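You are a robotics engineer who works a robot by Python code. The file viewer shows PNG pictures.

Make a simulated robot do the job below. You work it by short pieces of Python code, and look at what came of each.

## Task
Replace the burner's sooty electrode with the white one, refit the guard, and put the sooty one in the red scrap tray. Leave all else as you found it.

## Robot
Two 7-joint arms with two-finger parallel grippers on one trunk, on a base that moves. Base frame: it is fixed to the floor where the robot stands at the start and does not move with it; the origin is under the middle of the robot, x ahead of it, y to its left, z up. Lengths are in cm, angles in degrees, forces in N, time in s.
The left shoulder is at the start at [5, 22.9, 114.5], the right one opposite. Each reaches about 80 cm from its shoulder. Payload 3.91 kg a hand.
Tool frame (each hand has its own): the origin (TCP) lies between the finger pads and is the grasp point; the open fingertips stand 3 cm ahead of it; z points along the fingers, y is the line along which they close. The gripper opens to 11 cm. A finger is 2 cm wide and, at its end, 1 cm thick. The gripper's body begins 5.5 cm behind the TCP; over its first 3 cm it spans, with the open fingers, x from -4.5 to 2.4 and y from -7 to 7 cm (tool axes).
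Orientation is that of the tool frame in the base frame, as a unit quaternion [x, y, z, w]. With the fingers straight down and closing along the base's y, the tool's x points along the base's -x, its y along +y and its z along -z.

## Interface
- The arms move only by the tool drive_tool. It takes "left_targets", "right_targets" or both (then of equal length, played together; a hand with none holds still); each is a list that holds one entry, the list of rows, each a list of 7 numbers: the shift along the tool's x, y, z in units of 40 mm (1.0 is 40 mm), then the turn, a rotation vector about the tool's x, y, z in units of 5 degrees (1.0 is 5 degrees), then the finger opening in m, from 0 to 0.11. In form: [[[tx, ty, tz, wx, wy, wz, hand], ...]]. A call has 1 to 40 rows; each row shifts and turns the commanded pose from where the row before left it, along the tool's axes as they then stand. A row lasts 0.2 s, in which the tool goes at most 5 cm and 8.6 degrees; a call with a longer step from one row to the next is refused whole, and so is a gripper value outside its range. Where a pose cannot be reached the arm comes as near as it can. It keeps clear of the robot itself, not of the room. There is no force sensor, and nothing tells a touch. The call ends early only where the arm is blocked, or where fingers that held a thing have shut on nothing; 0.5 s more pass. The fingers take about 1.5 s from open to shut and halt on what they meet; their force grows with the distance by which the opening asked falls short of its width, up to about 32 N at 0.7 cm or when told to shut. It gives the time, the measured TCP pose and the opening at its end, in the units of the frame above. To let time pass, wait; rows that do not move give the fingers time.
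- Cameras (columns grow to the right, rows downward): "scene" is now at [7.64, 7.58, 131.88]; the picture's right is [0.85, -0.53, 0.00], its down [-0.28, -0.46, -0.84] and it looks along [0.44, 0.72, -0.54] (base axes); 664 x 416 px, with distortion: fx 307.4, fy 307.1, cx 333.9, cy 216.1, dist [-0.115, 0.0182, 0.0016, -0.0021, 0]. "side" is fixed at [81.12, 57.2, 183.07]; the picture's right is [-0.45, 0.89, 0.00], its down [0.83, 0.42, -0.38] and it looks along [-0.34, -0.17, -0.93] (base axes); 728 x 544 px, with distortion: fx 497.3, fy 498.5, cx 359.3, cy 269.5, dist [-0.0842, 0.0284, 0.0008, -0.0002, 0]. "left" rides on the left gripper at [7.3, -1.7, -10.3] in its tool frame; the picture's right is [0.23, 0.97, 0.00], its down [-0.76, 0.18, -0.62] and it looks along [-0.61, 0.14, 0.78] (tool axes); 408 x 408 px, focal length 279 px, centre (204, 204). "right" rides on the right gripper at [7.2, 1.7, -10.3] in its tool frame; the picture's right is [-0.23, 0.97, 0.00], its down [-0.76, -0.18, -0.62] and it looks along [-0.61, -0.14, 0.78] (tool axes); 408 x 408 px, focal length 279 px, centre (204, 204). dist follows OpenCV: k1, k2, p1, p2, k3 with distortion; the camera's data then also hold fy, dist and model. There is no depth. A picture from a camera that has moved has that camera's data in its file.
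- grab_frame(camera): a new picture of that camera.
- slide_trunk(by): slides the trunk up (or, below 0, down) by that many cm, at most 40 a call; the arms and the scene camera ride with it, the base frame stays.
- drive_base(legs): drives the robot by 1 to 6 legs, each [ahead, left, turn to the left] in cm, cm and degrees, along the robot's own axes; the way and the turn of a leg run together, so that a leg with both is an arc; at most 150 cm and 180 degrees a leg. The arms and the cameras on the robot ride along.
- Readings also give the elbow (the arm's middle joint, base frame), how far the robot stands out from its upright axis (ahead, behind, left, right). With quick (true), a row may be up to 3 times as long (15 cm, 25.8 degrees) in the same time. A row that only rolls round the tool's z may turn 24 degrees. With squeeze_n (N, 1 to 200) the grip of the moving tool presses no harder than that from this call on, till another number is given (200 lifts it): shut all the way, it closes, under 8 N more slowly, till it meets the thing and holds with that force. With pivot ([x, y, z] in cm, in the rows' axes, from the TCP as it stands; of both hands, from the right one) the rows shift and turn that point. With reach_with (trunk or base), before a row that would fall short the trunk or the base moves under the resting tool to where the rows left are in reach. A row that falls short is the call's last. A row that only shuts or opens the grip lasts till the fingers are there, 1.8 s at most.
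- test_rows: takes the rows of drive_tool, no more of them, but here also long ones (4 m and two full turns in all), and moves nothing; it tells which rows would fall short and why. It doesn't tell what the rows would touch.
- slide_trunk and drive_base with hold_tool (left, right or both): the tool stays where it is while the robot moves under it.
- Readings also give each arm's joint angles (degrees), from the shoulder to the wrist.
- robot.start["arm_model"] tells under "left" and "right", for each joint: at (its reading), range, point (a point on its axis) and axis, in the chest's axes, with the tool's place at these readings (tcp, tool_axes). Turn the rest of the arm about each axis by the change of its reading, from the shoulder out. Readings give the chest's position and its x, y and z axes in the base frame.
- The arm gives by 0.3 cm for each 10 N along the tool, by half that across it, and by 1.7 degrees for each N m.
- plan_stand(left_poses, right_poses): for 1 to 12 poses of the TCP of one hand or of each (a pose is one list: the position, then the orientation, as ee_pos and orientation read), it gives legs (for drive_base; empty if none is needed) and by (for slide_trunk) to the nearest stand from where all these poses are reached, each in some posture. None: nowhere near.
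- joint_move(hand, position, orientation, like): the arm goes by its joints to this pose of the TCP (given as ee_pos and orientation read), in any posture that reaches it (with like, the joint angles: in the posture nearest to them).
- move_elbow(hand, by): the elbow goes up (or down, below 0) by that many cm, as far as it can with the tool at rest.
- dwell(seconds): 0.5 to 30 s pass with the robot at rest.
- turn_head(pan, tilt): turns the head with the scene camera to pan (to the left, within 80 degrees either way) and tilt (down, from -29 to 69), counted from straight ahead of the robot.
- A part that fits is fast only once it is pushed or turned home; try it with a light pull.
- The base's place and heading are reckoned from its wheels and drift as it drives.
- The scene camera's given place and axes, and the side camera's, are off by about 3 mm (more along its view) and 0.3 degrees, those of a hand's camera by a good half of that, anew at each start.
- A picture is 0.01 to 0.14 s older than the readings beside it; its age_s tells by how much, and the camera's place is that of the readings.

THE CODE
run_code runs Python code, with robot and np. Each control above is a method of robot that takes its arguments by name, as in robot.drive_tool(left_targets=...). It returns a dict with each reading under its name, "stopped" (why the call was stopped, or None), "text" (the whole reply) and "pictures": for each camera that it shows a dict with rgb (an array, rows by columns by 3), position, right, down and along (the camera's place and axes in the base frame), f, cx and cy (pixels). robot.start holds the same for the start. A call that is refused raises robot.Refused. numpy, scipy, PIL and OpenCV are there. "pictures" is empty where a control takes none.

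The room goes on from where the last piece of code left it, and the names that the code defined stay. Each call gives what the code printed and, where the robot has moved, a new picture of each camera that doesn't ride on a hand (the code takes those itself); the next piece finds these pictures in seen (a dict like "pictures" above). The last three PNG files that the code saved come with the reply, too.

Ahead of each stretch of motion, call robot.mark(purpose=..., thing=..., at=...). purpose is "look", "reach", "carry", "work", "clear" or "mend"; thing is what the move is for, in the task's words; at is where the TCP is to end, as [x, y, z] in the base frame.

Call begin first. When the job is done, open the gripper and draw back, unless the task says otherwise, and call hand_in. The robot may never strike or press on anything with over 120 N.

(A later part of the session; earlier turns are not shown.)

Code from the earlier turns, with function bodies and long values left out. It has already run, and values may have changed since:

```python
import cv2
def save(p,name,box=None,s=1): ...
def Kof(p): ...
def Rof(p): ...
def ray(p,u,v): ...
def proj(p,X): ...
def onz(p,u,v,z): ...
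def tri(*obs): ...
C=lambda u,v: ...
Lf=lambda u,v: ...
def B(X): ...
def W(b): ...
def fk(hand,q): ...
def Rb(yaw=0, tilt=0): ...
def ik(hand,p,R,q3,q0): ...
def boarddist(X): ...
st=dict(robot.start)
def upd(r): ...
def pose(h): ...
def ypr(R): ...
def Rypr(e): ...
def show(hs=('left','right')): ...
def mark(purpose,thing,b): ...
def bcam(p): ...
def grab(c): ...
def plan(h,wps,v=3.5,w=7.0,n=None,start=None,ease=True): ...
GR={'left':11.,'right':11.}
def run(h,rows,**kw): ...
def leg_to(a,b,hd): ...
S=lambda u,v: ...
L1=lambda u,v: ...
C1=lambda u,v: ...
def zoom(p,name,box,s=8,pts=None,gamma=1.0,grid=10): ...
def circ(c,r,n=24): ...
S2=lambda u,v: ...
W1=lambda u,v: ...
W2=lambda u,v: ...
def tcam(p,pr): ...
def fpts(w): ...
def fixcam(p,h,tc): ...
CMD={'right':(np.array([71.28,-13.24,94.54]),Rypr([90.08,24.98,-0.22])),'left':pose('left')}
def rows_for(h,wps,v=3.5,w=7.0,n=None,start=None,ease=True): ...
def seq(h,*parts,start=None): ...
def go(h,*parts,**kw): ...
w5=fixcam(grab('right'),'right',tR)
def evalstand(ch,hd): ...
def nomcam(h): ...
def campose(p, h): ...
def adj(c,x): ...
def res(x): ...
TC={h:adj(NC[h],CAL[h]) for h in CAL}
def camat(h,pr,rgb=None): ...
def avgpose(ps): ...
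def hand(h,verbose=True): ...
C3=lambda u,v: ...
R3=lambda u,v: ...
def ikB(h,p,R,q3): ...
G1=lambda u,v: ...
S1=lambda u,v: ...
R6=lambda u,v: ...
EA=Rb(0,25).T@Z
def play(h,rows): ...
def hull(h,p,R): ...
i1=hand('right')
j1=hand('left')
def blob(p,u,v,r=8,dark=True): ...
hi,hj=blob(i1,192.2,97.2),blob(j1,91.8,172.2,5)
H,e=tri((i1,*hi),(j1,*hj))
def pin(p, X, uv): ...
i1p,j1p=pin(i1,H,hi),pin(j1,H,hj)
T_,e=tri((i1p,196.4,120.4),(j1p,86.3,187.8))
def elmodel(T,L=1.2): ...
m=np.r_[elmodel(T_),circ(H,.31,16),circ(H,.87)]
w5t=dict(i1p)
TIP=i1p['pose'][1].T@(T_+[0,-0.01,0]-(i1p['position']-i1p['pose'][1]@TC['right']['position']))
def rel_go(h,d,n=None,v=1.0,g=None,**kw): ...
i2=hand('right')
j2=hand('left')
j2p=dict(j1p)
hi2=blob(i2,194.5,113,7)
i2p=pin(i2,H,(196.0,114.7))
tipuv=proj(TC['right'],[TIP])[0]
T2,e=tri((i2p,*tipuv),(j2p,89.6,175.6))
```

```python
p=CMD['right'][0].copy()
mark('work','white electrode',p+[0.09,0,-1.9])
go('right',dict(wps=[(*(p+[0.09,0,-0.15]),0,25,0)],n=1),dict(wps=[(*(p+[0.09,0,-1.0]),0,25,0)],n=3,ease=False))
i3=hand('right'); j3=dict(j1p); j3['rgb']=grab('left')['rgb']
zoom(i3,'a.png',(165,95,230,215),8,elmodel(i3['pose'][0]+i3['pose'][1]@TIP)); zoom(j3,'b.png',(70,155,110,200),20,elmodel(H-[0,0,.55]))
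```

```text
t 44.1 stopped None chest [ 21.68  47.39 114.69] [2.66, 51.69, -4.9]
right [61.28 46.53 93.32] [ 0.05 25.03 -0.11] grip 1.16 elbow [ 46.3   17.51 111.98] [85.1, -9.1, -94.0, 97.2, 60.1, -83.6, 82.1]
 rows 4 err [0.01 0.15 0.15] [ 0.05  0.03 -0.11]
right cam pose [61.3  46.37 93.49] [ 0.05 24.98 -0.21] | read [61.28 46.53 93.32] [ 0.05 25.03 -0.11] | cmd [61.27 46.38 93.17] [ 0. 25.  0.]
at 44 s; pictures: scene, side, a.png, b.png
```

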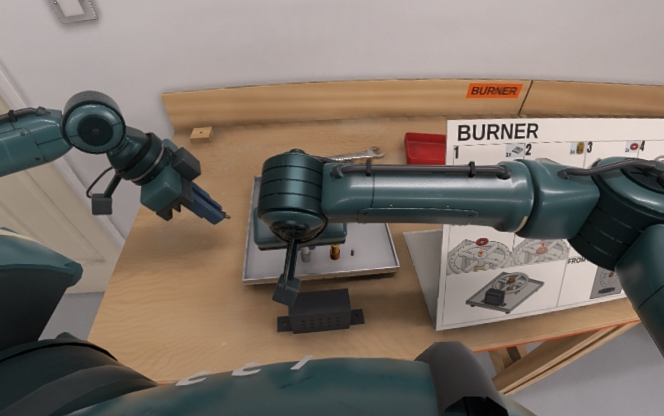

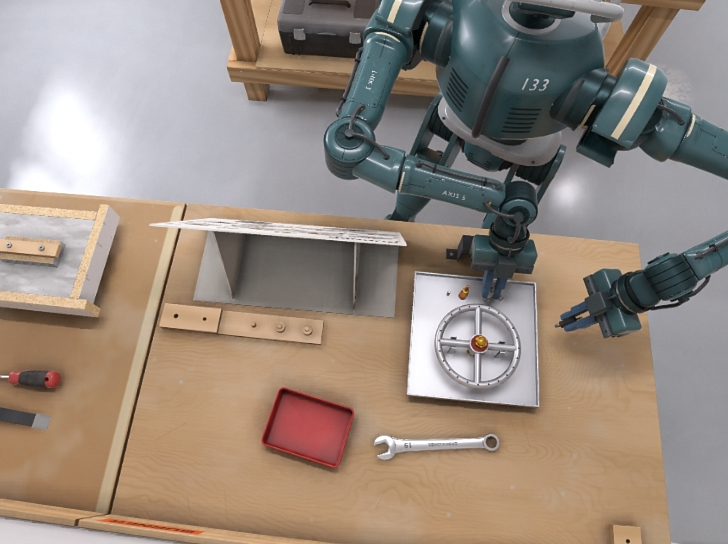

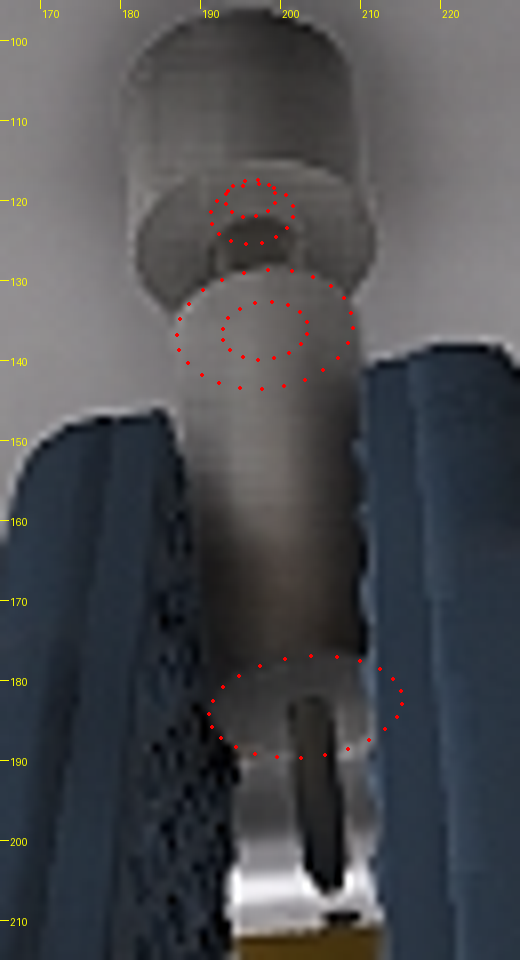

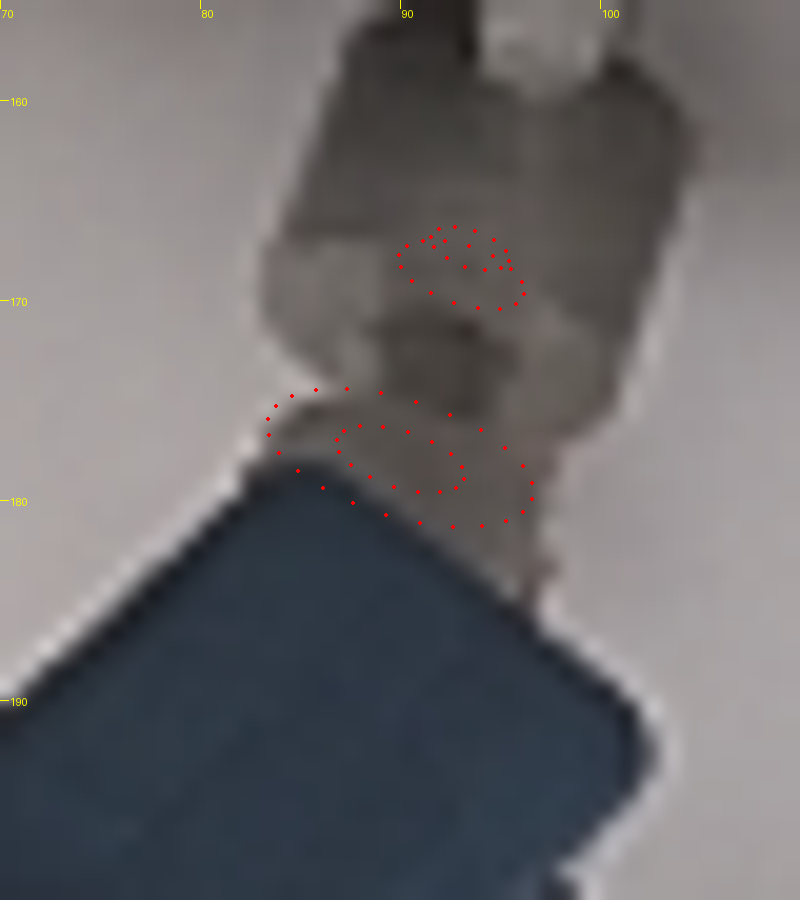

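```python
p=CMD['right'][0].copy()
mark('work','white electrode',p+[0.08,0,-1.25])
go('right',dict(wps=[(*(p+[0.0,0,-0.7]),0,25,0)],n=2,ease=False),dict(wps=[(*(p+[0.08,0,-1.25]),0,25,0)],n=3,ease=False))
i4=hand('right'); j4=dict(j1p); j4['rgb']=grab('left')['rgb']
zoom(i4,'a.png',(165,95,230,215),8,elmodel(i4['pose'][0]+i4['pose'][1]@TIP),gamma=.7); zoom(j4,'b.png',(70,155,110,200),20,elmodel(H-[0,0,1.2]),gamma=.7)
```

```text
t 45.2 stopped None chest [ 21.74  47.2  114.72] [2.66, 51.69, -4.9]
right [61.19 46.34 92.69] [-0.07 25.14 -0.1 ] grip 1.16 elbow [ 45.96  17.41 111.53] [84.3, -9.1, -94.7, 97.1, 59.0, -83.1, 82.4]
 rows 5 err [-0.16 -0.04  0.77] [-0.07  0.14 -0.1 ]
right cam pose [61.23 46.35 92.56] [ 0.15 25.13 -0.13] | read [61.19 46.34 92.69] [-0.07 25.14 -0.1 ] | cmd [61.35 46.38 91.92] [ 0. 25.  0.]
at 45 s; pictures: scene, side, a.png, b.png
```

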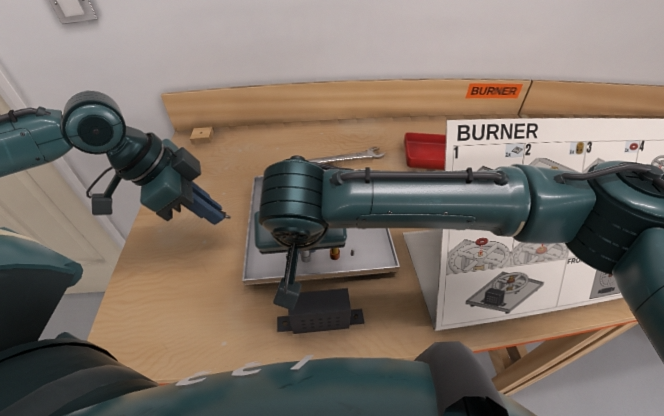

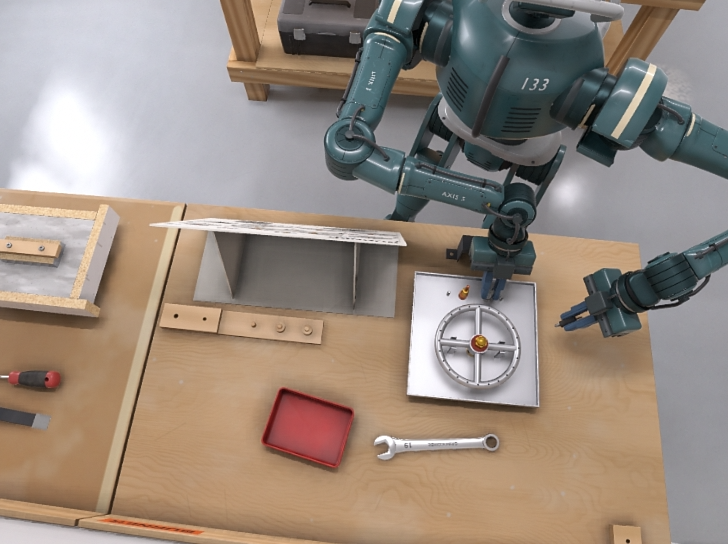

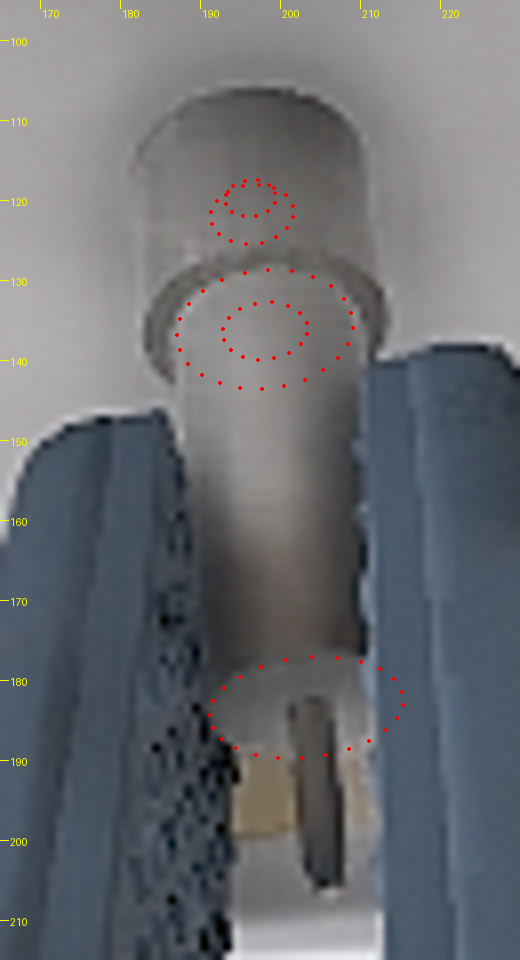

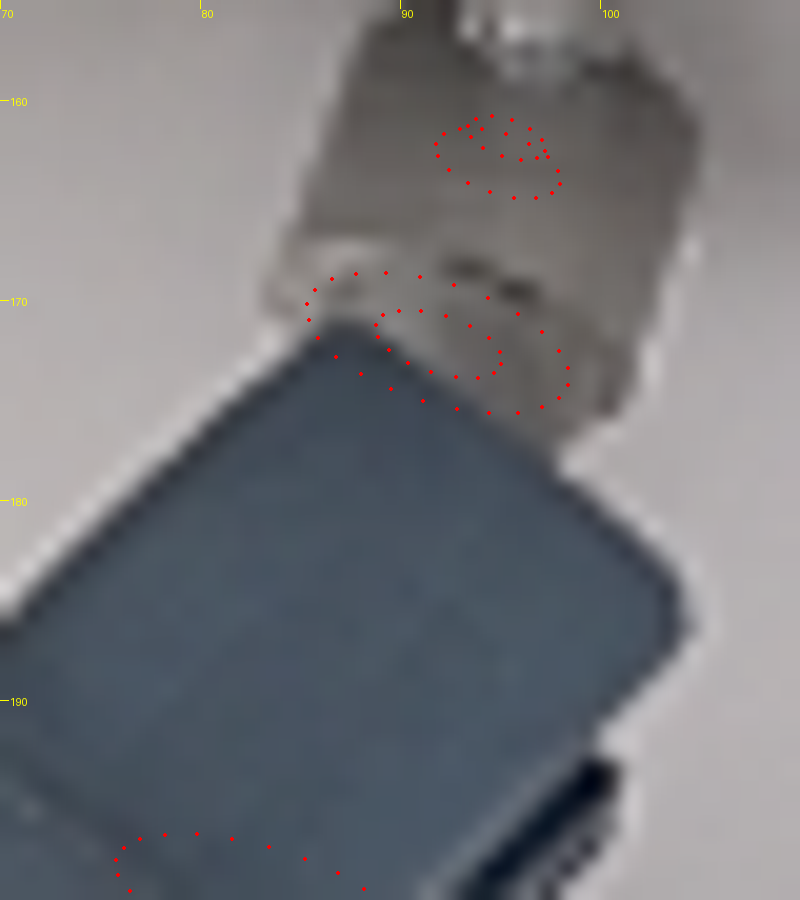

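```python
mark('work','white electrode',[61.25,46.38,92.95])
go('right',dict(wps=[(61.25,46.38,92.45,0,25,0)],n=1))
i5=hand('right')
go('right',0.0,dict(wps=[(61.25,46.38,92.95,0,25,0)],n=3,ease=False),squeeze_n=2)
i6=hand('right'); j6=dict(j1p); j6['rgb']=grab('left')['rgb']
zoom(i5,'a.png',(165,95,230,215),8,elmodel(i5['pose'][0]+i5['pose'][1]@TIP),gamma=.7);zoom(i6,'b.png',(165,95,230,215),8,elmodel(i6['pose'][0]+i6['pose'][1]@TIP),gamma=.7); zoom(j6,'c.png',(70,155,110,200),20,elmodel(H-[0,0,1.2]),gamma=.7)
```

```text
t 45.8 stopped None chest [ 21.74  47.35 114.66] [2.67, 51.7, -4.9]
right [61.19 46.34 92.69] [-0.07 25.14 -0.1 ] grip 1.16 elbow [ 45.96  17.41 111.53] [84.4, -9.0, -94.6, 97.2, 59.1, -83.2, 82.4]
 rows 1 err [-0.06 -0.04  0.24] [-0.07  0.14 -0.1 ]
right cam pose [61.23 46.42 92.65] [ 0.1  24.98 -0.1 ] | read [61.19 46.34 92.69] [-0.07 25.14 -0.1 ] | cmd [61.25 46.38 92.45] [ 0. 25.  0.]
t 47.0 stopped None chest [ 21.79  47.36 114.68] [2.67, 51.69, -4.9]
right [61.35 46.51 93.09] [-0.1  25.16  0.02] grip 1.26 elbow [ 46.48  17.21 111.82] [84.7, -9.0, -94.2, 97.3, 59.3, -83.5, 82.2]
 rows 4 err [0.1  0.13 0.14] [-0.1   0.16  0.02]
right cam pose [61.41 46.35 93.08] [ 0.14 25.22 -0.01] | read [61.35 46.51 93.09] [-0.1  25.16  0.02] | cmd [61.25 46.38 92.95] [ 0. 25.  0.]
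at 47 s; pictures: scene, side, a.png, b.png, c.png
```

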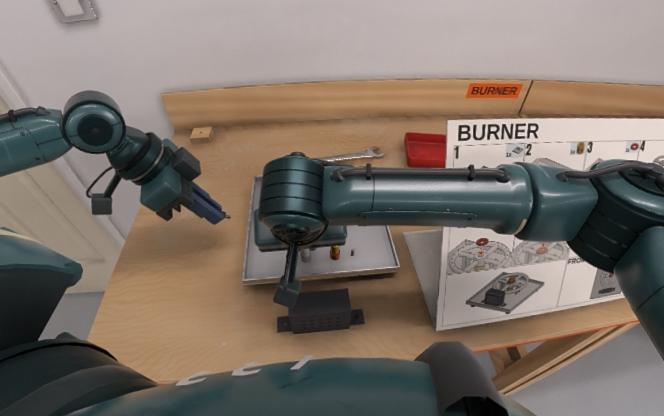

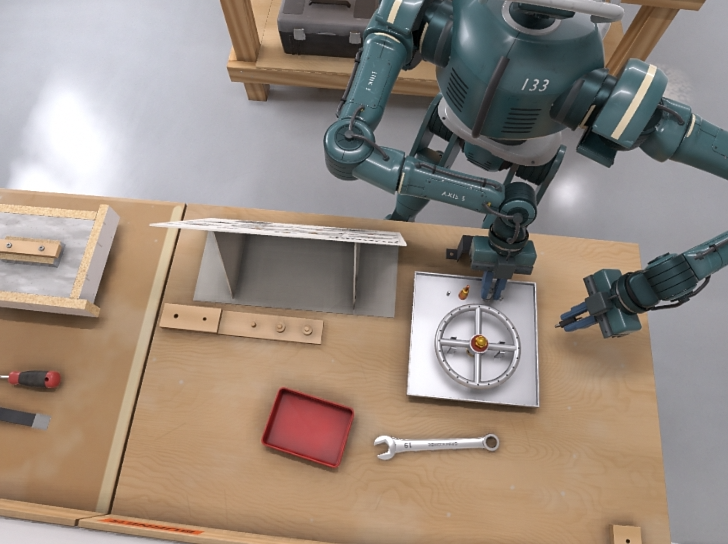

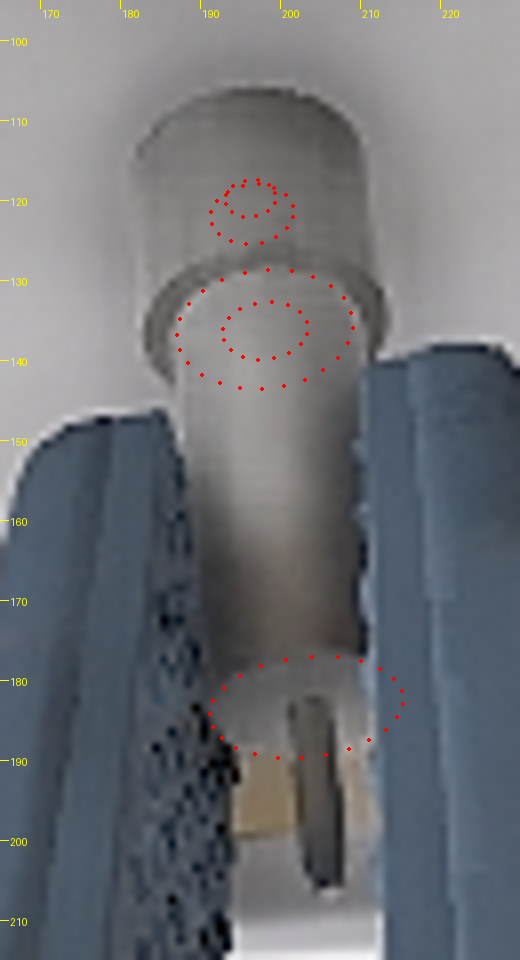

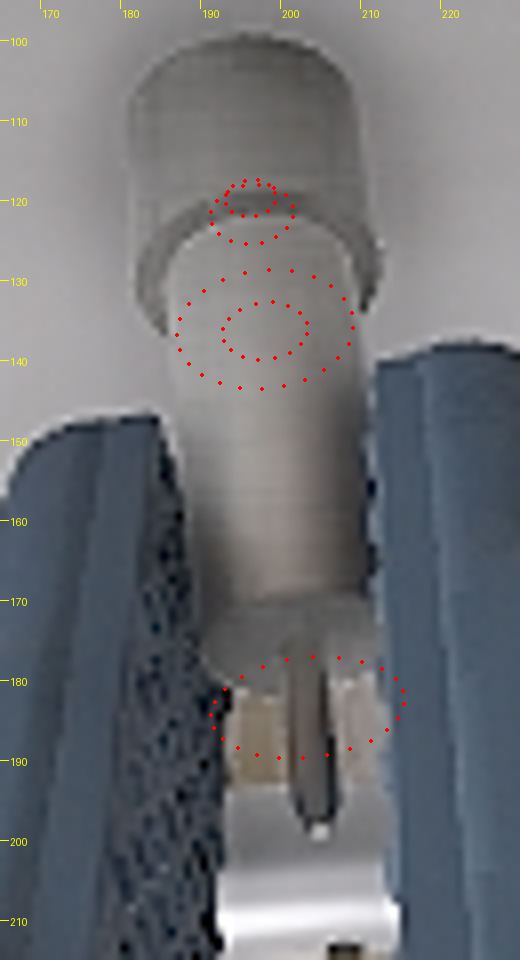

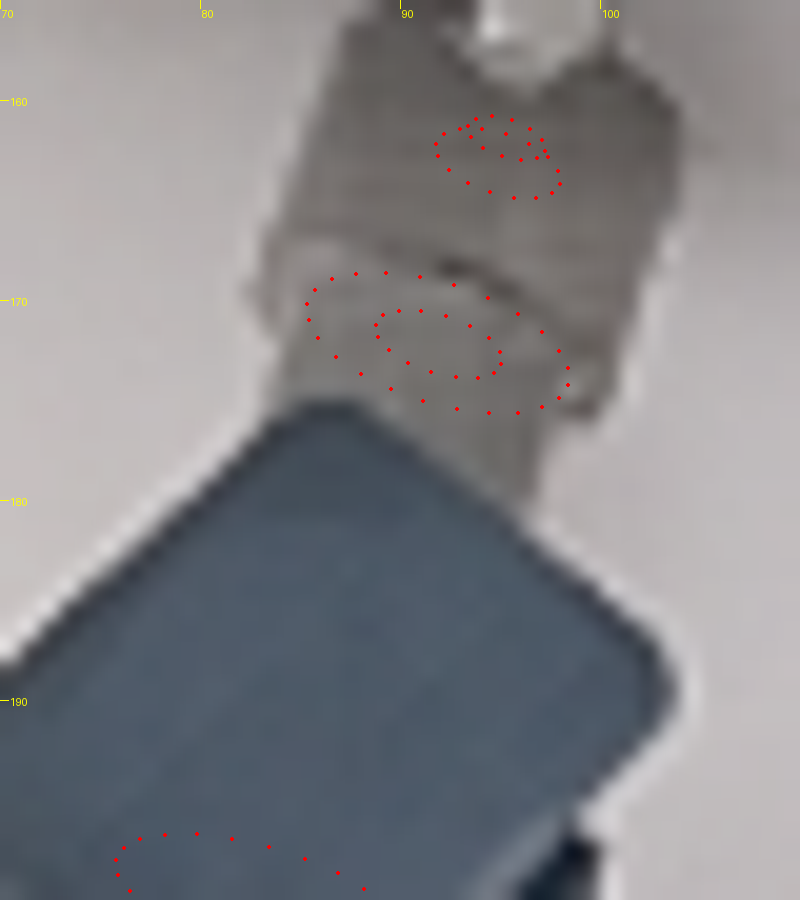

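```python
wp=[(59,46.3,95.8,0,24,4.2),(54.5,45.3,97,-0.2,19,8.2),(51.4,44.88,95.4,-0.3,15,10.4)]
rows,s=seq('right',3.0,dict(wps=wp,v=2.5),dict(wps=[(51.6,44.9,91.2,0,15,10)],n=2),dict(wps=[(52,44.9,97,0,15,10)],n=2),dict(wps=[(61.7,44.1,97,0,15,10)],n=3),dict(wps=[(61.7,44.1,93,0,15,10)],n=3))
t=robot.test_rows(right_targets=[rows]); print(t['text'])
if 'every row is in reach' in t['text']:
    mark('clear','white electrode',[59,46.3,95.8])
    go('right',3.0,squeeze_n=200)
    mark('reach','guard',[51.6,44.9,91.3])
    go('right',dict(wps=wp,v=2.5))
    k1=hand('right'); save(k1,'a.png',None,2.5); j7=dict(j1p); j7['rgb']=grab('left')['rgb']; zoom(j7,'b.png',(60,135,120,225),10,elmodel(H-[0,0,1.2]),gamma=.7)
```

```text
every row is in reach
t 47.7 stopped None chest [ 21.76  47.35 114.68] [2.66, 51.69, -4.9]
right [61.28 46.64 93.11] [-0.07 25.14 -0.1 ] grip 2.97 elbow [ 46.11  17.24 111.75] [84.8, -9.0, -94.1, 97.3, 59.4, -83.6, 82.2]
 rows 1 err [0.03 0.26 0.16] [-0.07  0.14 -0.1 ]
t 49.6 stopped None chest [ 21.84  47.34 114.5 ] [2.67, 51.69, -4.9]
right [51.49 44.9  95.71] [-0.28 15.06 -0.16] grip 10.41 elbow [ 45.55  14.91 112.4 ] [86.2, -4.6, -89.0, 114.1, 71.9, -93.3, 91.6]
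 rows 8 err [0.09 0.02 0.31] [ 0.02  0.06 -0.16]
right cam pose [51.49 44.93 95.53] [-0.24 15.17 -0.04] | read [51.49 44.9  95.71] [-0.28 15.06 -0.16] | cmd [51.4  44.88 95.4 ] [-0.3 15.   0. ]
at 50 s; pictures: scene, side, a.png, b.png
```

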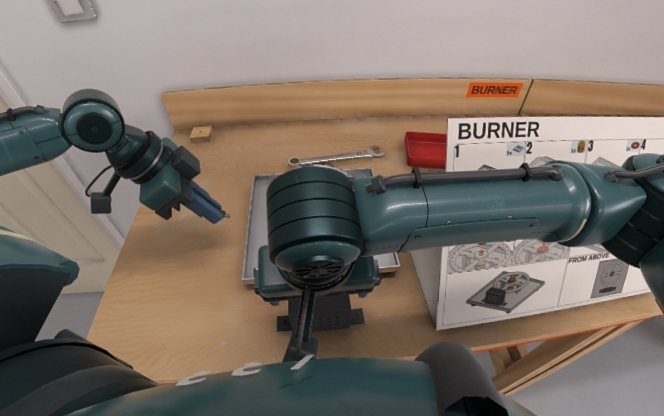

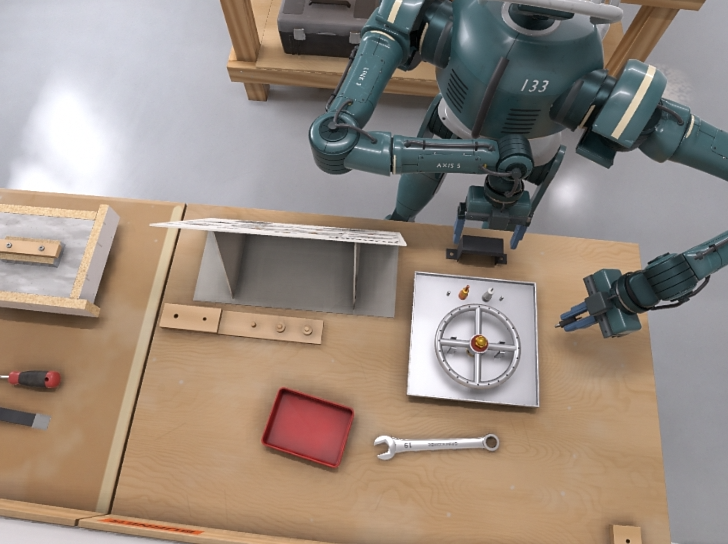

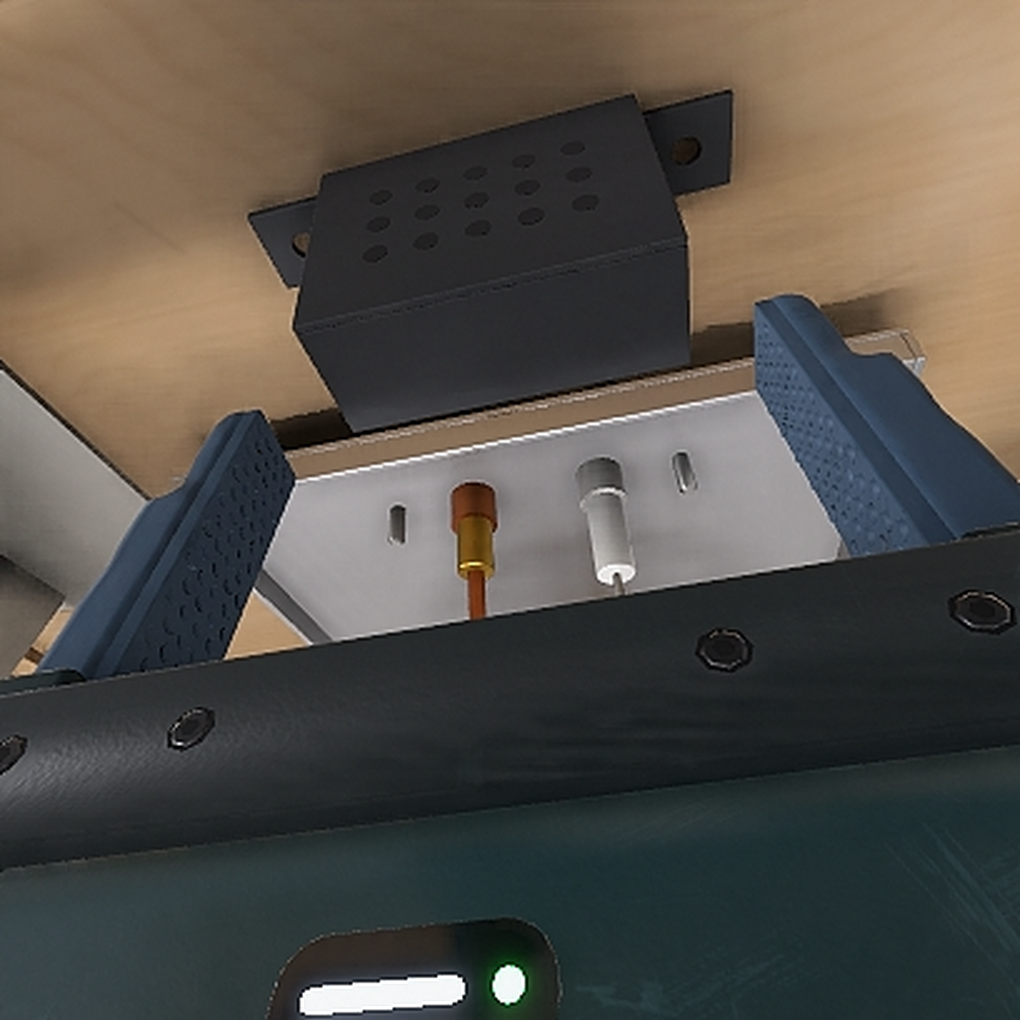

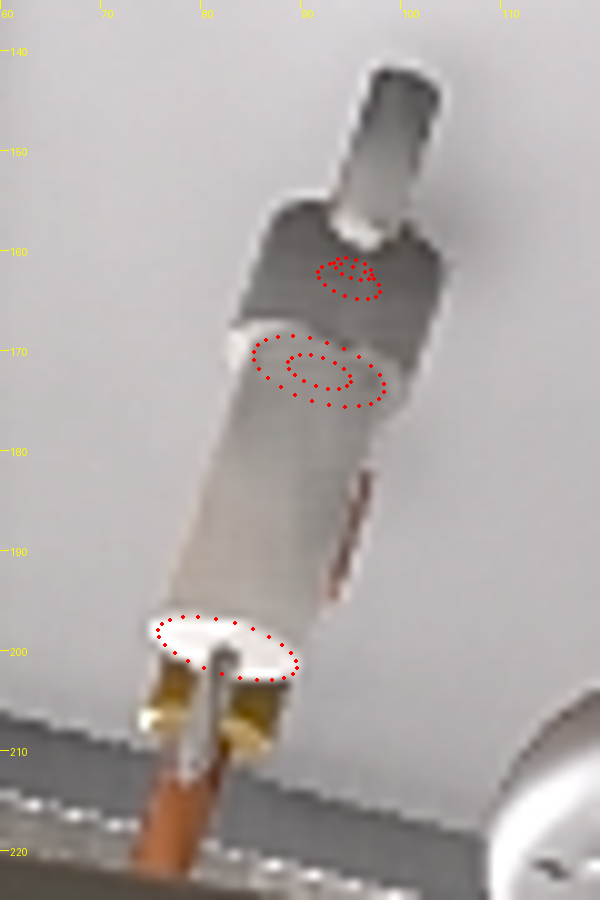

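```python
K1=lambda u,v:(k1,u/2.5,v/2.5)
for n,x,z in(('FRb',(323,174),85.0),('FLb',(635,93),85.0),('FR',(293,326),91.3),('FL',(688,238),91.3),('BR',(353,433),91.3),('BL',(691,364),91.3),('tabFR',(247,214),85.15),('tabFL',(734,91),85.15),('tabBL',(730,182),85.15),('tabBR',(289,289),85.15),('holeL',(686,151),85.15),('pinR',(397,541),88.5),('pinL',(688,489),88.5),('eltop',(616,574),91.5)):
    print(n,onz(*K1(*x),z))
zoom(k1,'a.png',(140,165,300,250),7,gamma=.8); zoom(k1,'b.png',(90,25,300,180),6,gamma=.6)
```

```text
FRb [50.3  40.78 85.  ]
FLb [50.35 49.14 85.  ]
FR [50.33 40.77 91.3 ]
FL [50.42 49.15 91.3 ]
BR [53.78 40.67 91.3 ]
BL [53.8  49.15 91.3 ]
tabFR [50.75 38.34 85.15]
tabFL [50.85 51.56 85.15]
tabBL [53.26 51.53 85.15]
tabBR [53.26 38.31 85.15]
holeL [52.07 50.34 85.15]
pinR [62.51 38.51 88.5 ]
pinL [62.55 49.48 88.5 ]
eltop [62.51 46.44 91.5 ]
at 50 s; pictures: a.png, b.png
```

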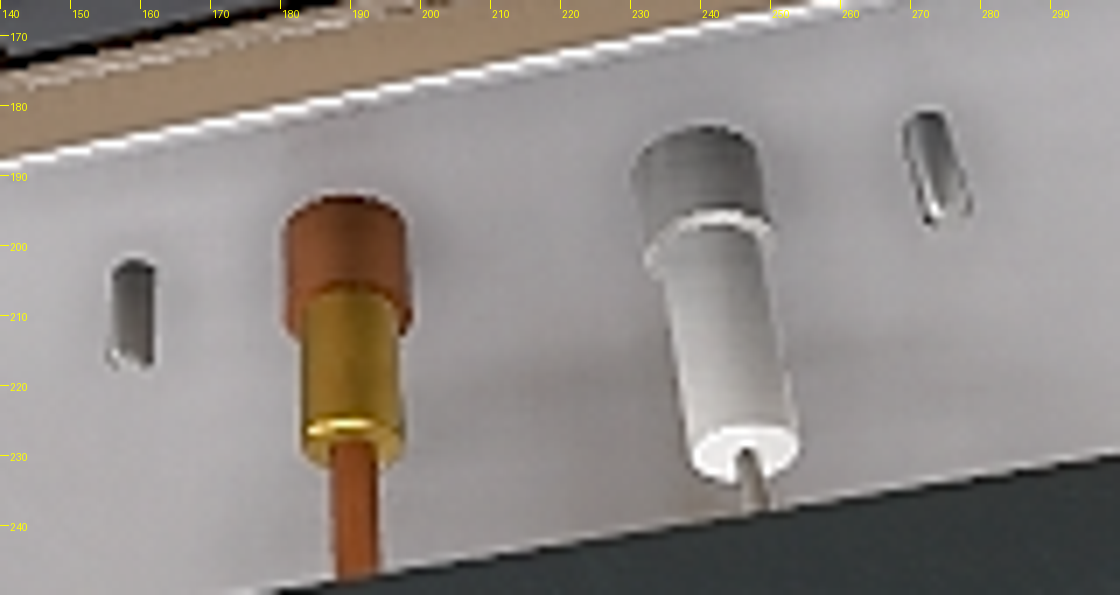

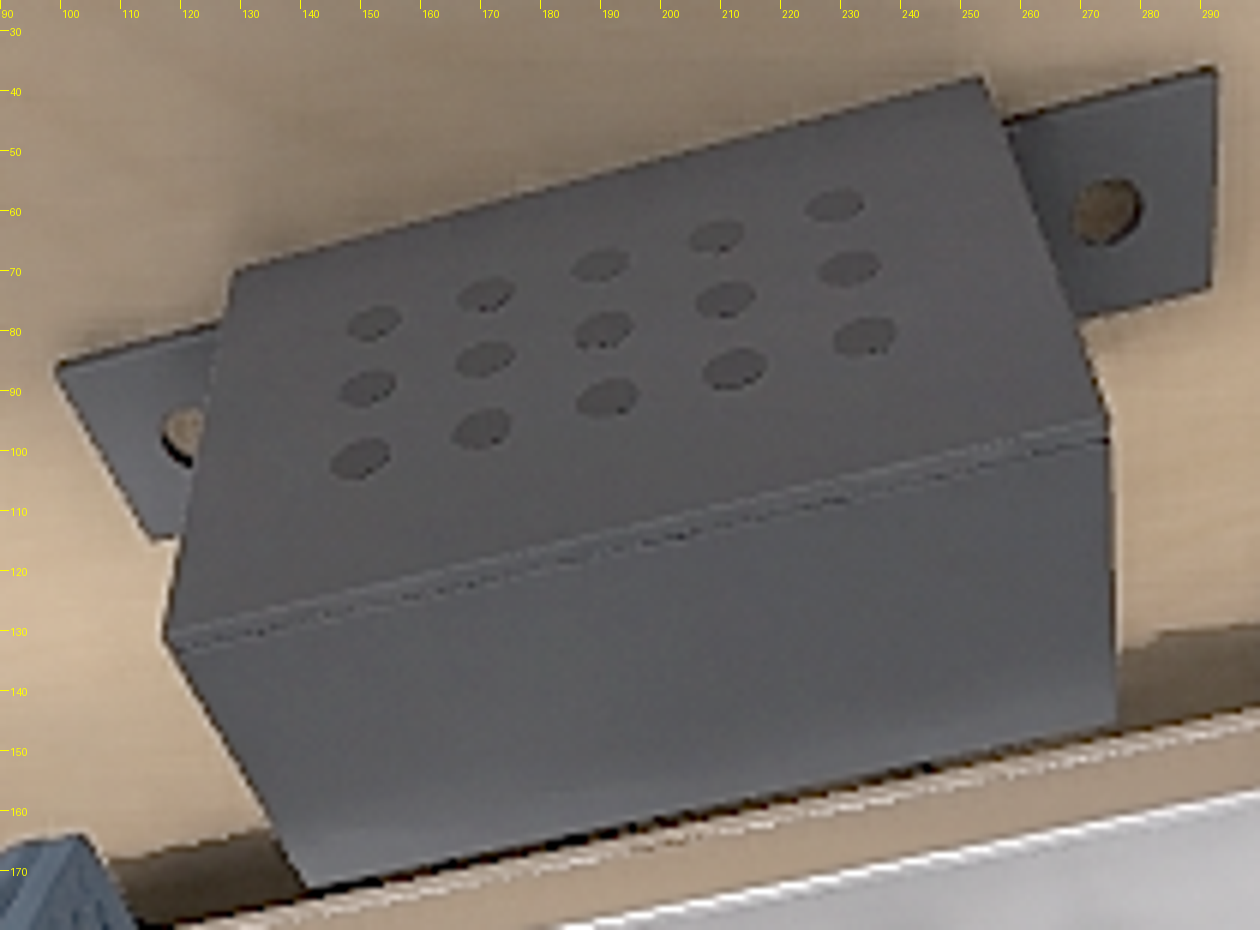

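```python
mark('reach','guard',[51.55,44.91,91.2])
go('right',dict(wps=[(51.55,44.91,91.2,-0.3,15,9.7)],v=2),7.4)
k2=hand('right'); zoom(k2,'a.png',(70,70,340,240),4,gamma=.6)
if 8.0<st['right_grip_width']<8.6:
    mark('carry','guard',[61.6,44.0,93.3])
    go('right',dict(wps=[(52.2,44.85,94.3,-0.3,15,7.4),(55,44.5,96.2,-0.3,15,7.4),(59.6,44.0,96.2,-0.3,15,7.4)],v=2.8))
    k3=hand('right'); zoom(k3,'b.png',(70,50,340,240),4,gamma=.6); j8=hand('left'); zoom(j8,'c.png',(20,110,160,235),7,gamma=.7)
```

```text
t 51.5 stopped None chest [ 21.84  47.34 114.49] [2.66, 51.69, -4.9]
right [51.61 44.98 91.35] [-0.28 15.06 -0.16] grip 8.35 elbow [ 45.39  15.08 110.5 ] [82.4, -4.5, -94.5, 112.9, 66.4, -89.9, 91.6]
 rows 6 err [0.06 0.07 0.15] [ 0.02  0.06 -0.16]
right cam pose [51.66 44.82 91.28] [-0.03 15.09 -0.14] | read [51.61 44.98 91.35] [-0.28 15.06 -0.16] | cmd [51.55 44.91 91.2 ] [-0.3 15.   0. ]
t 53.3 stopped None chest [ 21.85  47.34 114.52] [2.66, 51.69, -4.9]
right [59.69 44.04 96.37] [-0.28 15.06 -0.16] grip 8.35 elbow [ 45.85  15.5  113.41] [87.5, -5.6, -87.6, 97.5, 73.1, -89.6, 76.5]
 rows 7 err [0.09 0.04 0.17] [ 0.02  0.06 -0.16]
right cam pose [59.8  44.01 96.49] [-0.21 15.09 -0.11] | read [59.69 44.04 96.37] [-0.28 15.06 -0.16] | cmd [59.6 44.  96.2] [-0.3 15.   0. ]
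left cam pose [67.5  61.57 95.95] [-75.21  25.06   0.29] | read [67.55 61.58 95.95] [-75.08  25.01   0.16] | cmd [67.5 61.5 96. ] [-75.  25.   0.]
at 53 s; pictures: scene, side, a.png, b.png, c.png
```

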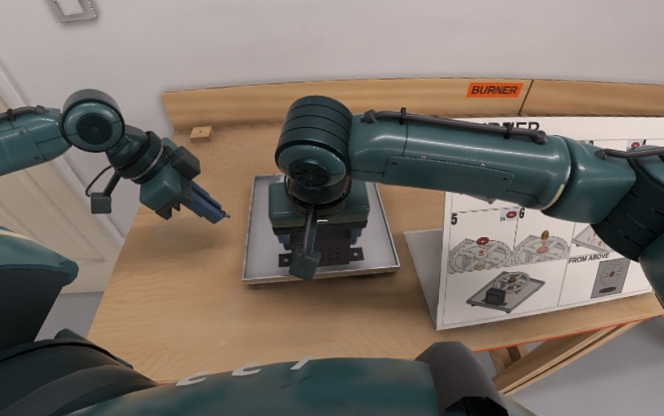

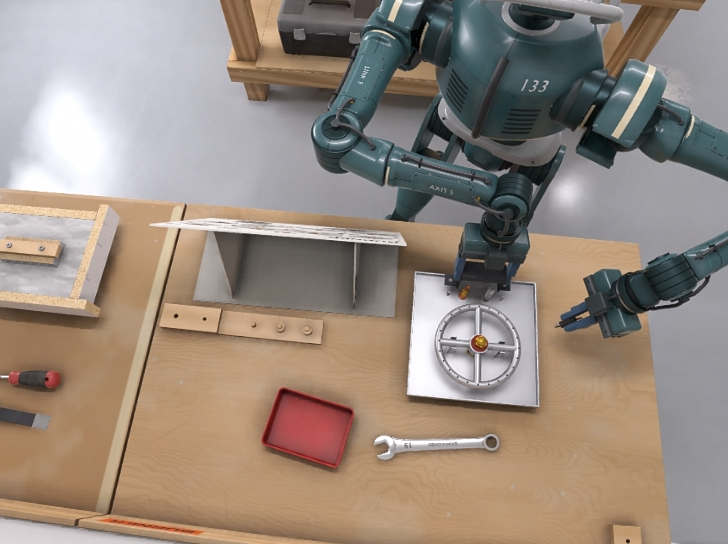

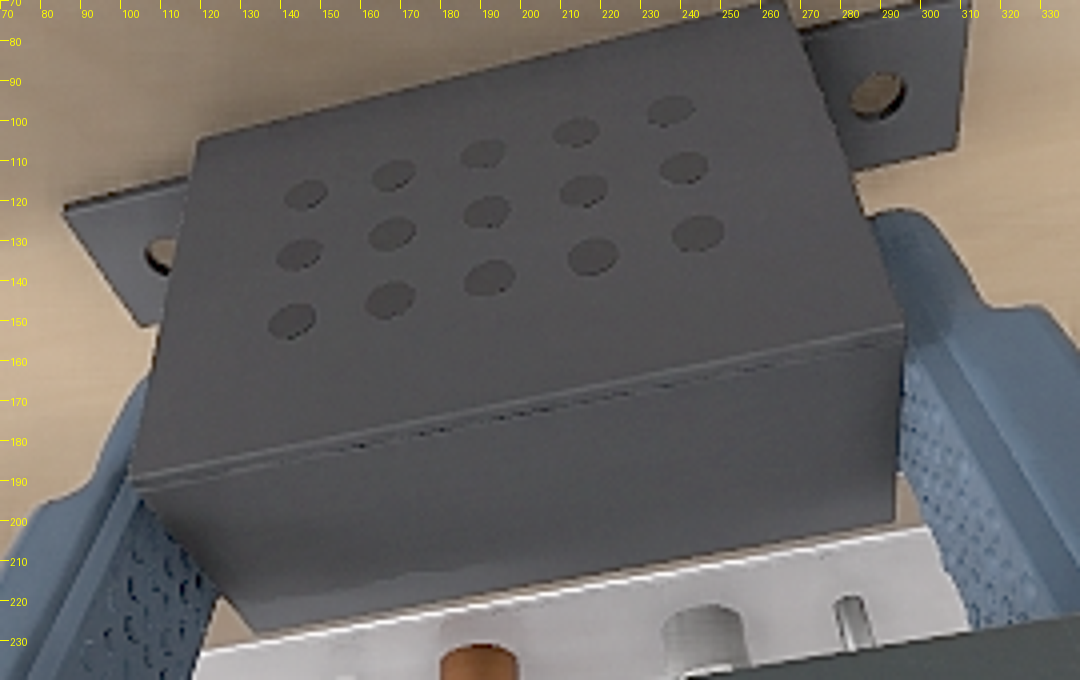

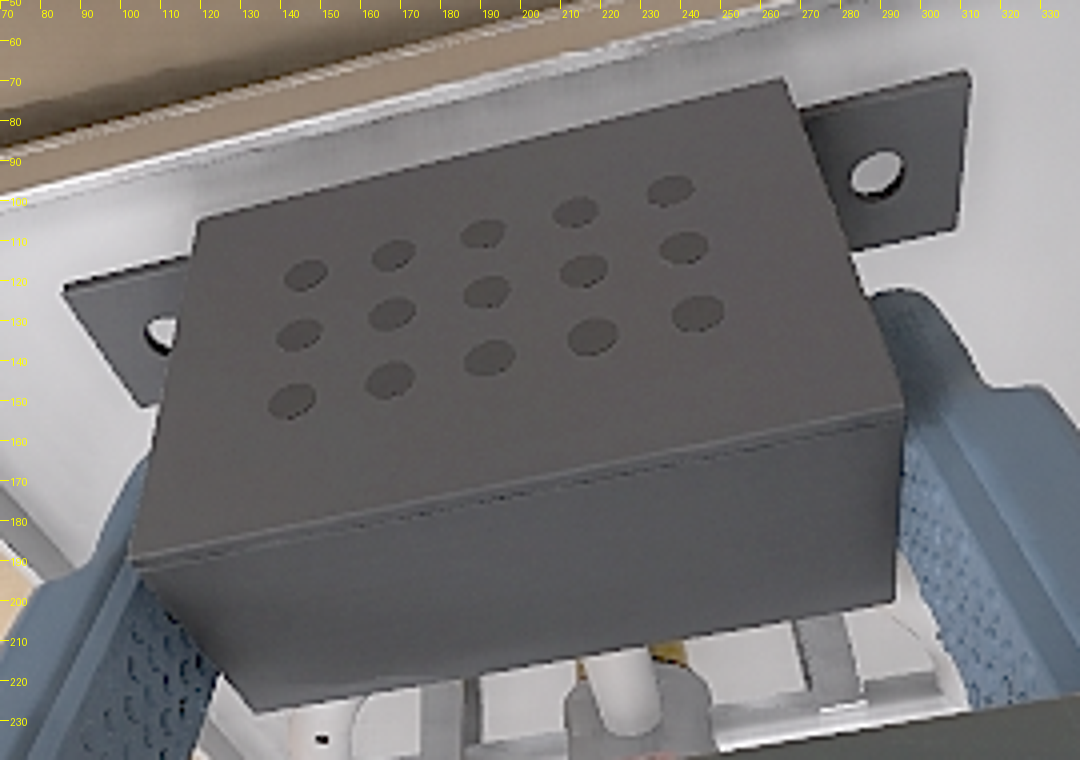

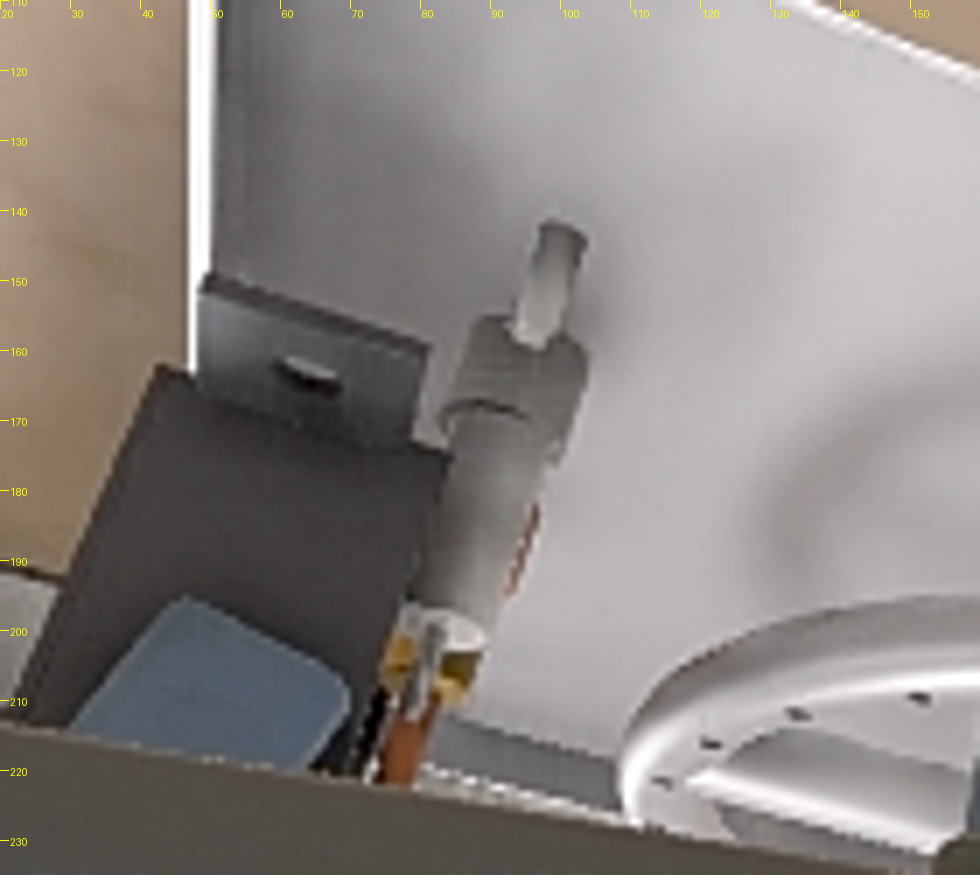

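```python
PL,e=tri((i1,243.2,87.8),(j1,96.4,157.6)); print('pinL',PL,e, 'H',H)
PLp=tri((i1p,243.2,87.8),(j1p,96.4,157.6)); print(PLp)
HL,e=tri((k3,289.2,93.6),(j8,63.7,163.7)); print('holeL',HL,e)
print('tabFL',tri((k3,312.8,69),(j8,48.5,151.3)),'tabBL',tri((k3,309,107),(j8,81.3,161)))
print('holeR',onz(k3,112.3,133.8,HL[2]),'holeL',onz(k3,289.2,93.6,HL[2]),'tabFR',onz(k3,85.7,123,HL[2]),'tabFL',onz(k3,312.8,69,HL[2]))
print('pins in k1',onz(k1,158.7,216.7,88.72),onz(k1,275.3,196,88.72))
print('pins in s1',onz(*S1(27,324),88.68),onz(*S1(912,525),88.68))
zoom(i1,'a.png',(40,50,270,140),5,np.r_[circ(PL,.2,12),circ(PL+[-0.07,-10.8,0],.2,12)])
zoom(j8,'b.png',(80,135,115,175),20,np.r_[circ(PL,.2,12),circ(PL-[0,0,1.5],.3,12)])
```

```text
pinL [62.18 49.45 88.83] [0.08 0.08] H [62.12 46.44 88.7 ]
(array([62.18, 49.45, 88.83]), array([0.01, 0.01]))
holeL [59.96 49.42 90.26] [0.09 0.09]
tabFL (array([58.83, 50.62, 90.26]), array([0.08, 0.08])) tabBL (array([61.21, 50.61, 90.21]), array([0.09, 0.09]))
holeR [60.01 38.57 90.26] holeL [60.06 49.4  90.26] tabFR [58.87 37.45 90.26] tabFL [58.91 50.6  90.26]
pins in k1 [62.25 38.6  88.72] [62.31 49.45 88.72]
pins in s1 [61.96 38.66 88.68] [62.05 49.46 88.68]
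at 53 s; pictures: a.png, b.png
```

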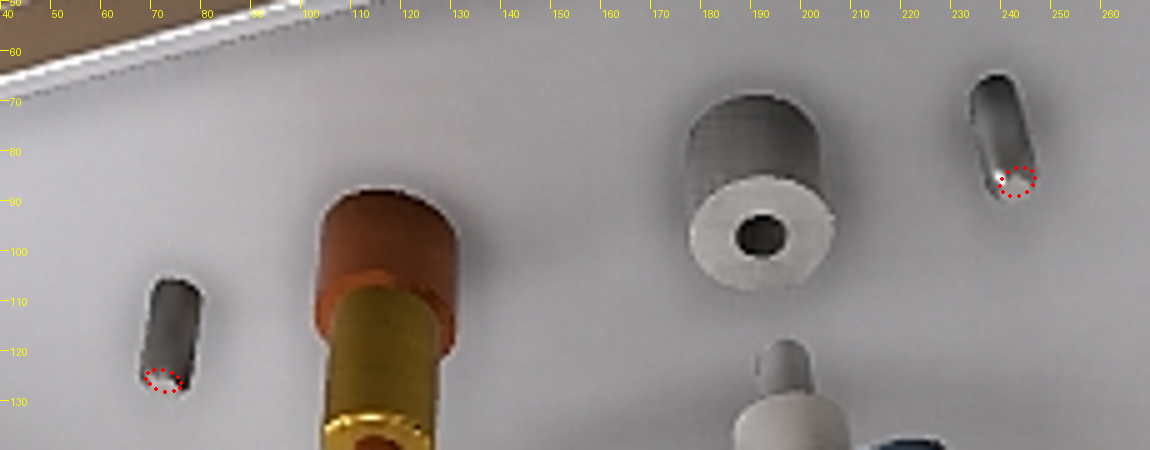

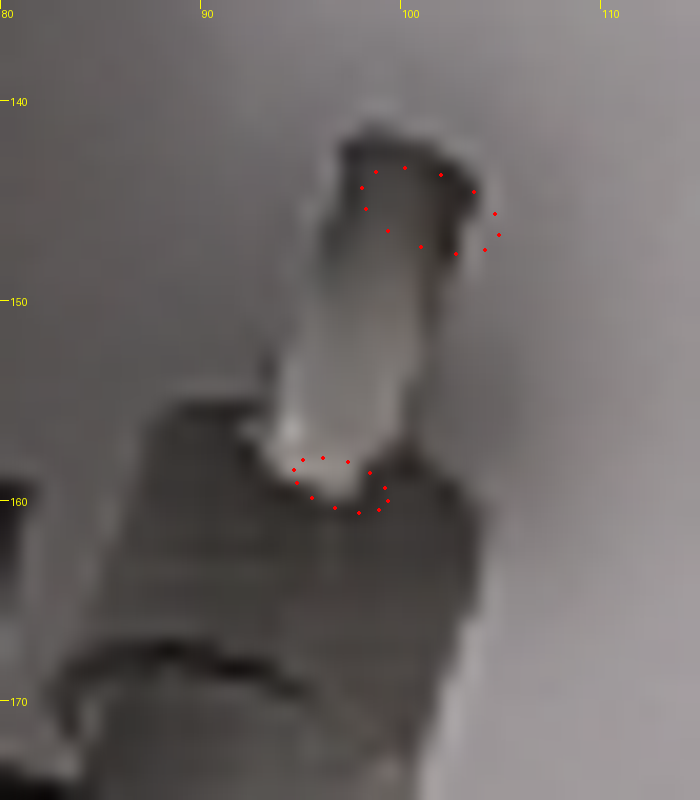

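```python
p=CMD['right'][0].copy()
go('right',dict(wps=[(*(p+[1.7,0.02,-0.35]),-0.33,15,7.4),(*(p+[2.19,0.03,-0.9]),-0.35,15,7.4)],n=3))
k4=hand('right'); j9=hand('left')
zoom(k4,'a.png',(255,55,325,125),12,gamma=.7); zoom(k4,'b.png',(75,95,145,165),12,gamma=.7); zoom(j9,'c.png',(60,125,130,195),12,gamma=.7)
```

```text
t 54.4 stopped None chest [ 21.84  47.35 114.52] [2.66, 51.69, -4.9]
right [61.81 44.2  95.44] [-0.28 15.06 -0.16] grip 8.35 elbow [ 45.72  16.43 112.59] [86.6, -6.9, -88.4, 92.1, 72.1, -87.8, 72.8]
 rows 3 err [0.02 0.17 0.14] [ 0.07  0.06 -0.16]
right cam pose [61.83 44.01 95.48] [-0.1  15.1  -0.11] | read [61.81 44.2  95.44] [-0.28 15.06 -0.16] | cmd [61.79 44.03 95.3 ] [-0.35 15.    0.  ]
left cam pose [67.5  61.57 95.95] [-75.21  25.05   0.28] | read [67.53 61.57 95.95] [-75.08  25.01   0.16] | cmd [67.5 61.5 96. ] [-75.  25.   0.]
at 54 s; pictures: scene, side, a.png, b.png, c.png
```

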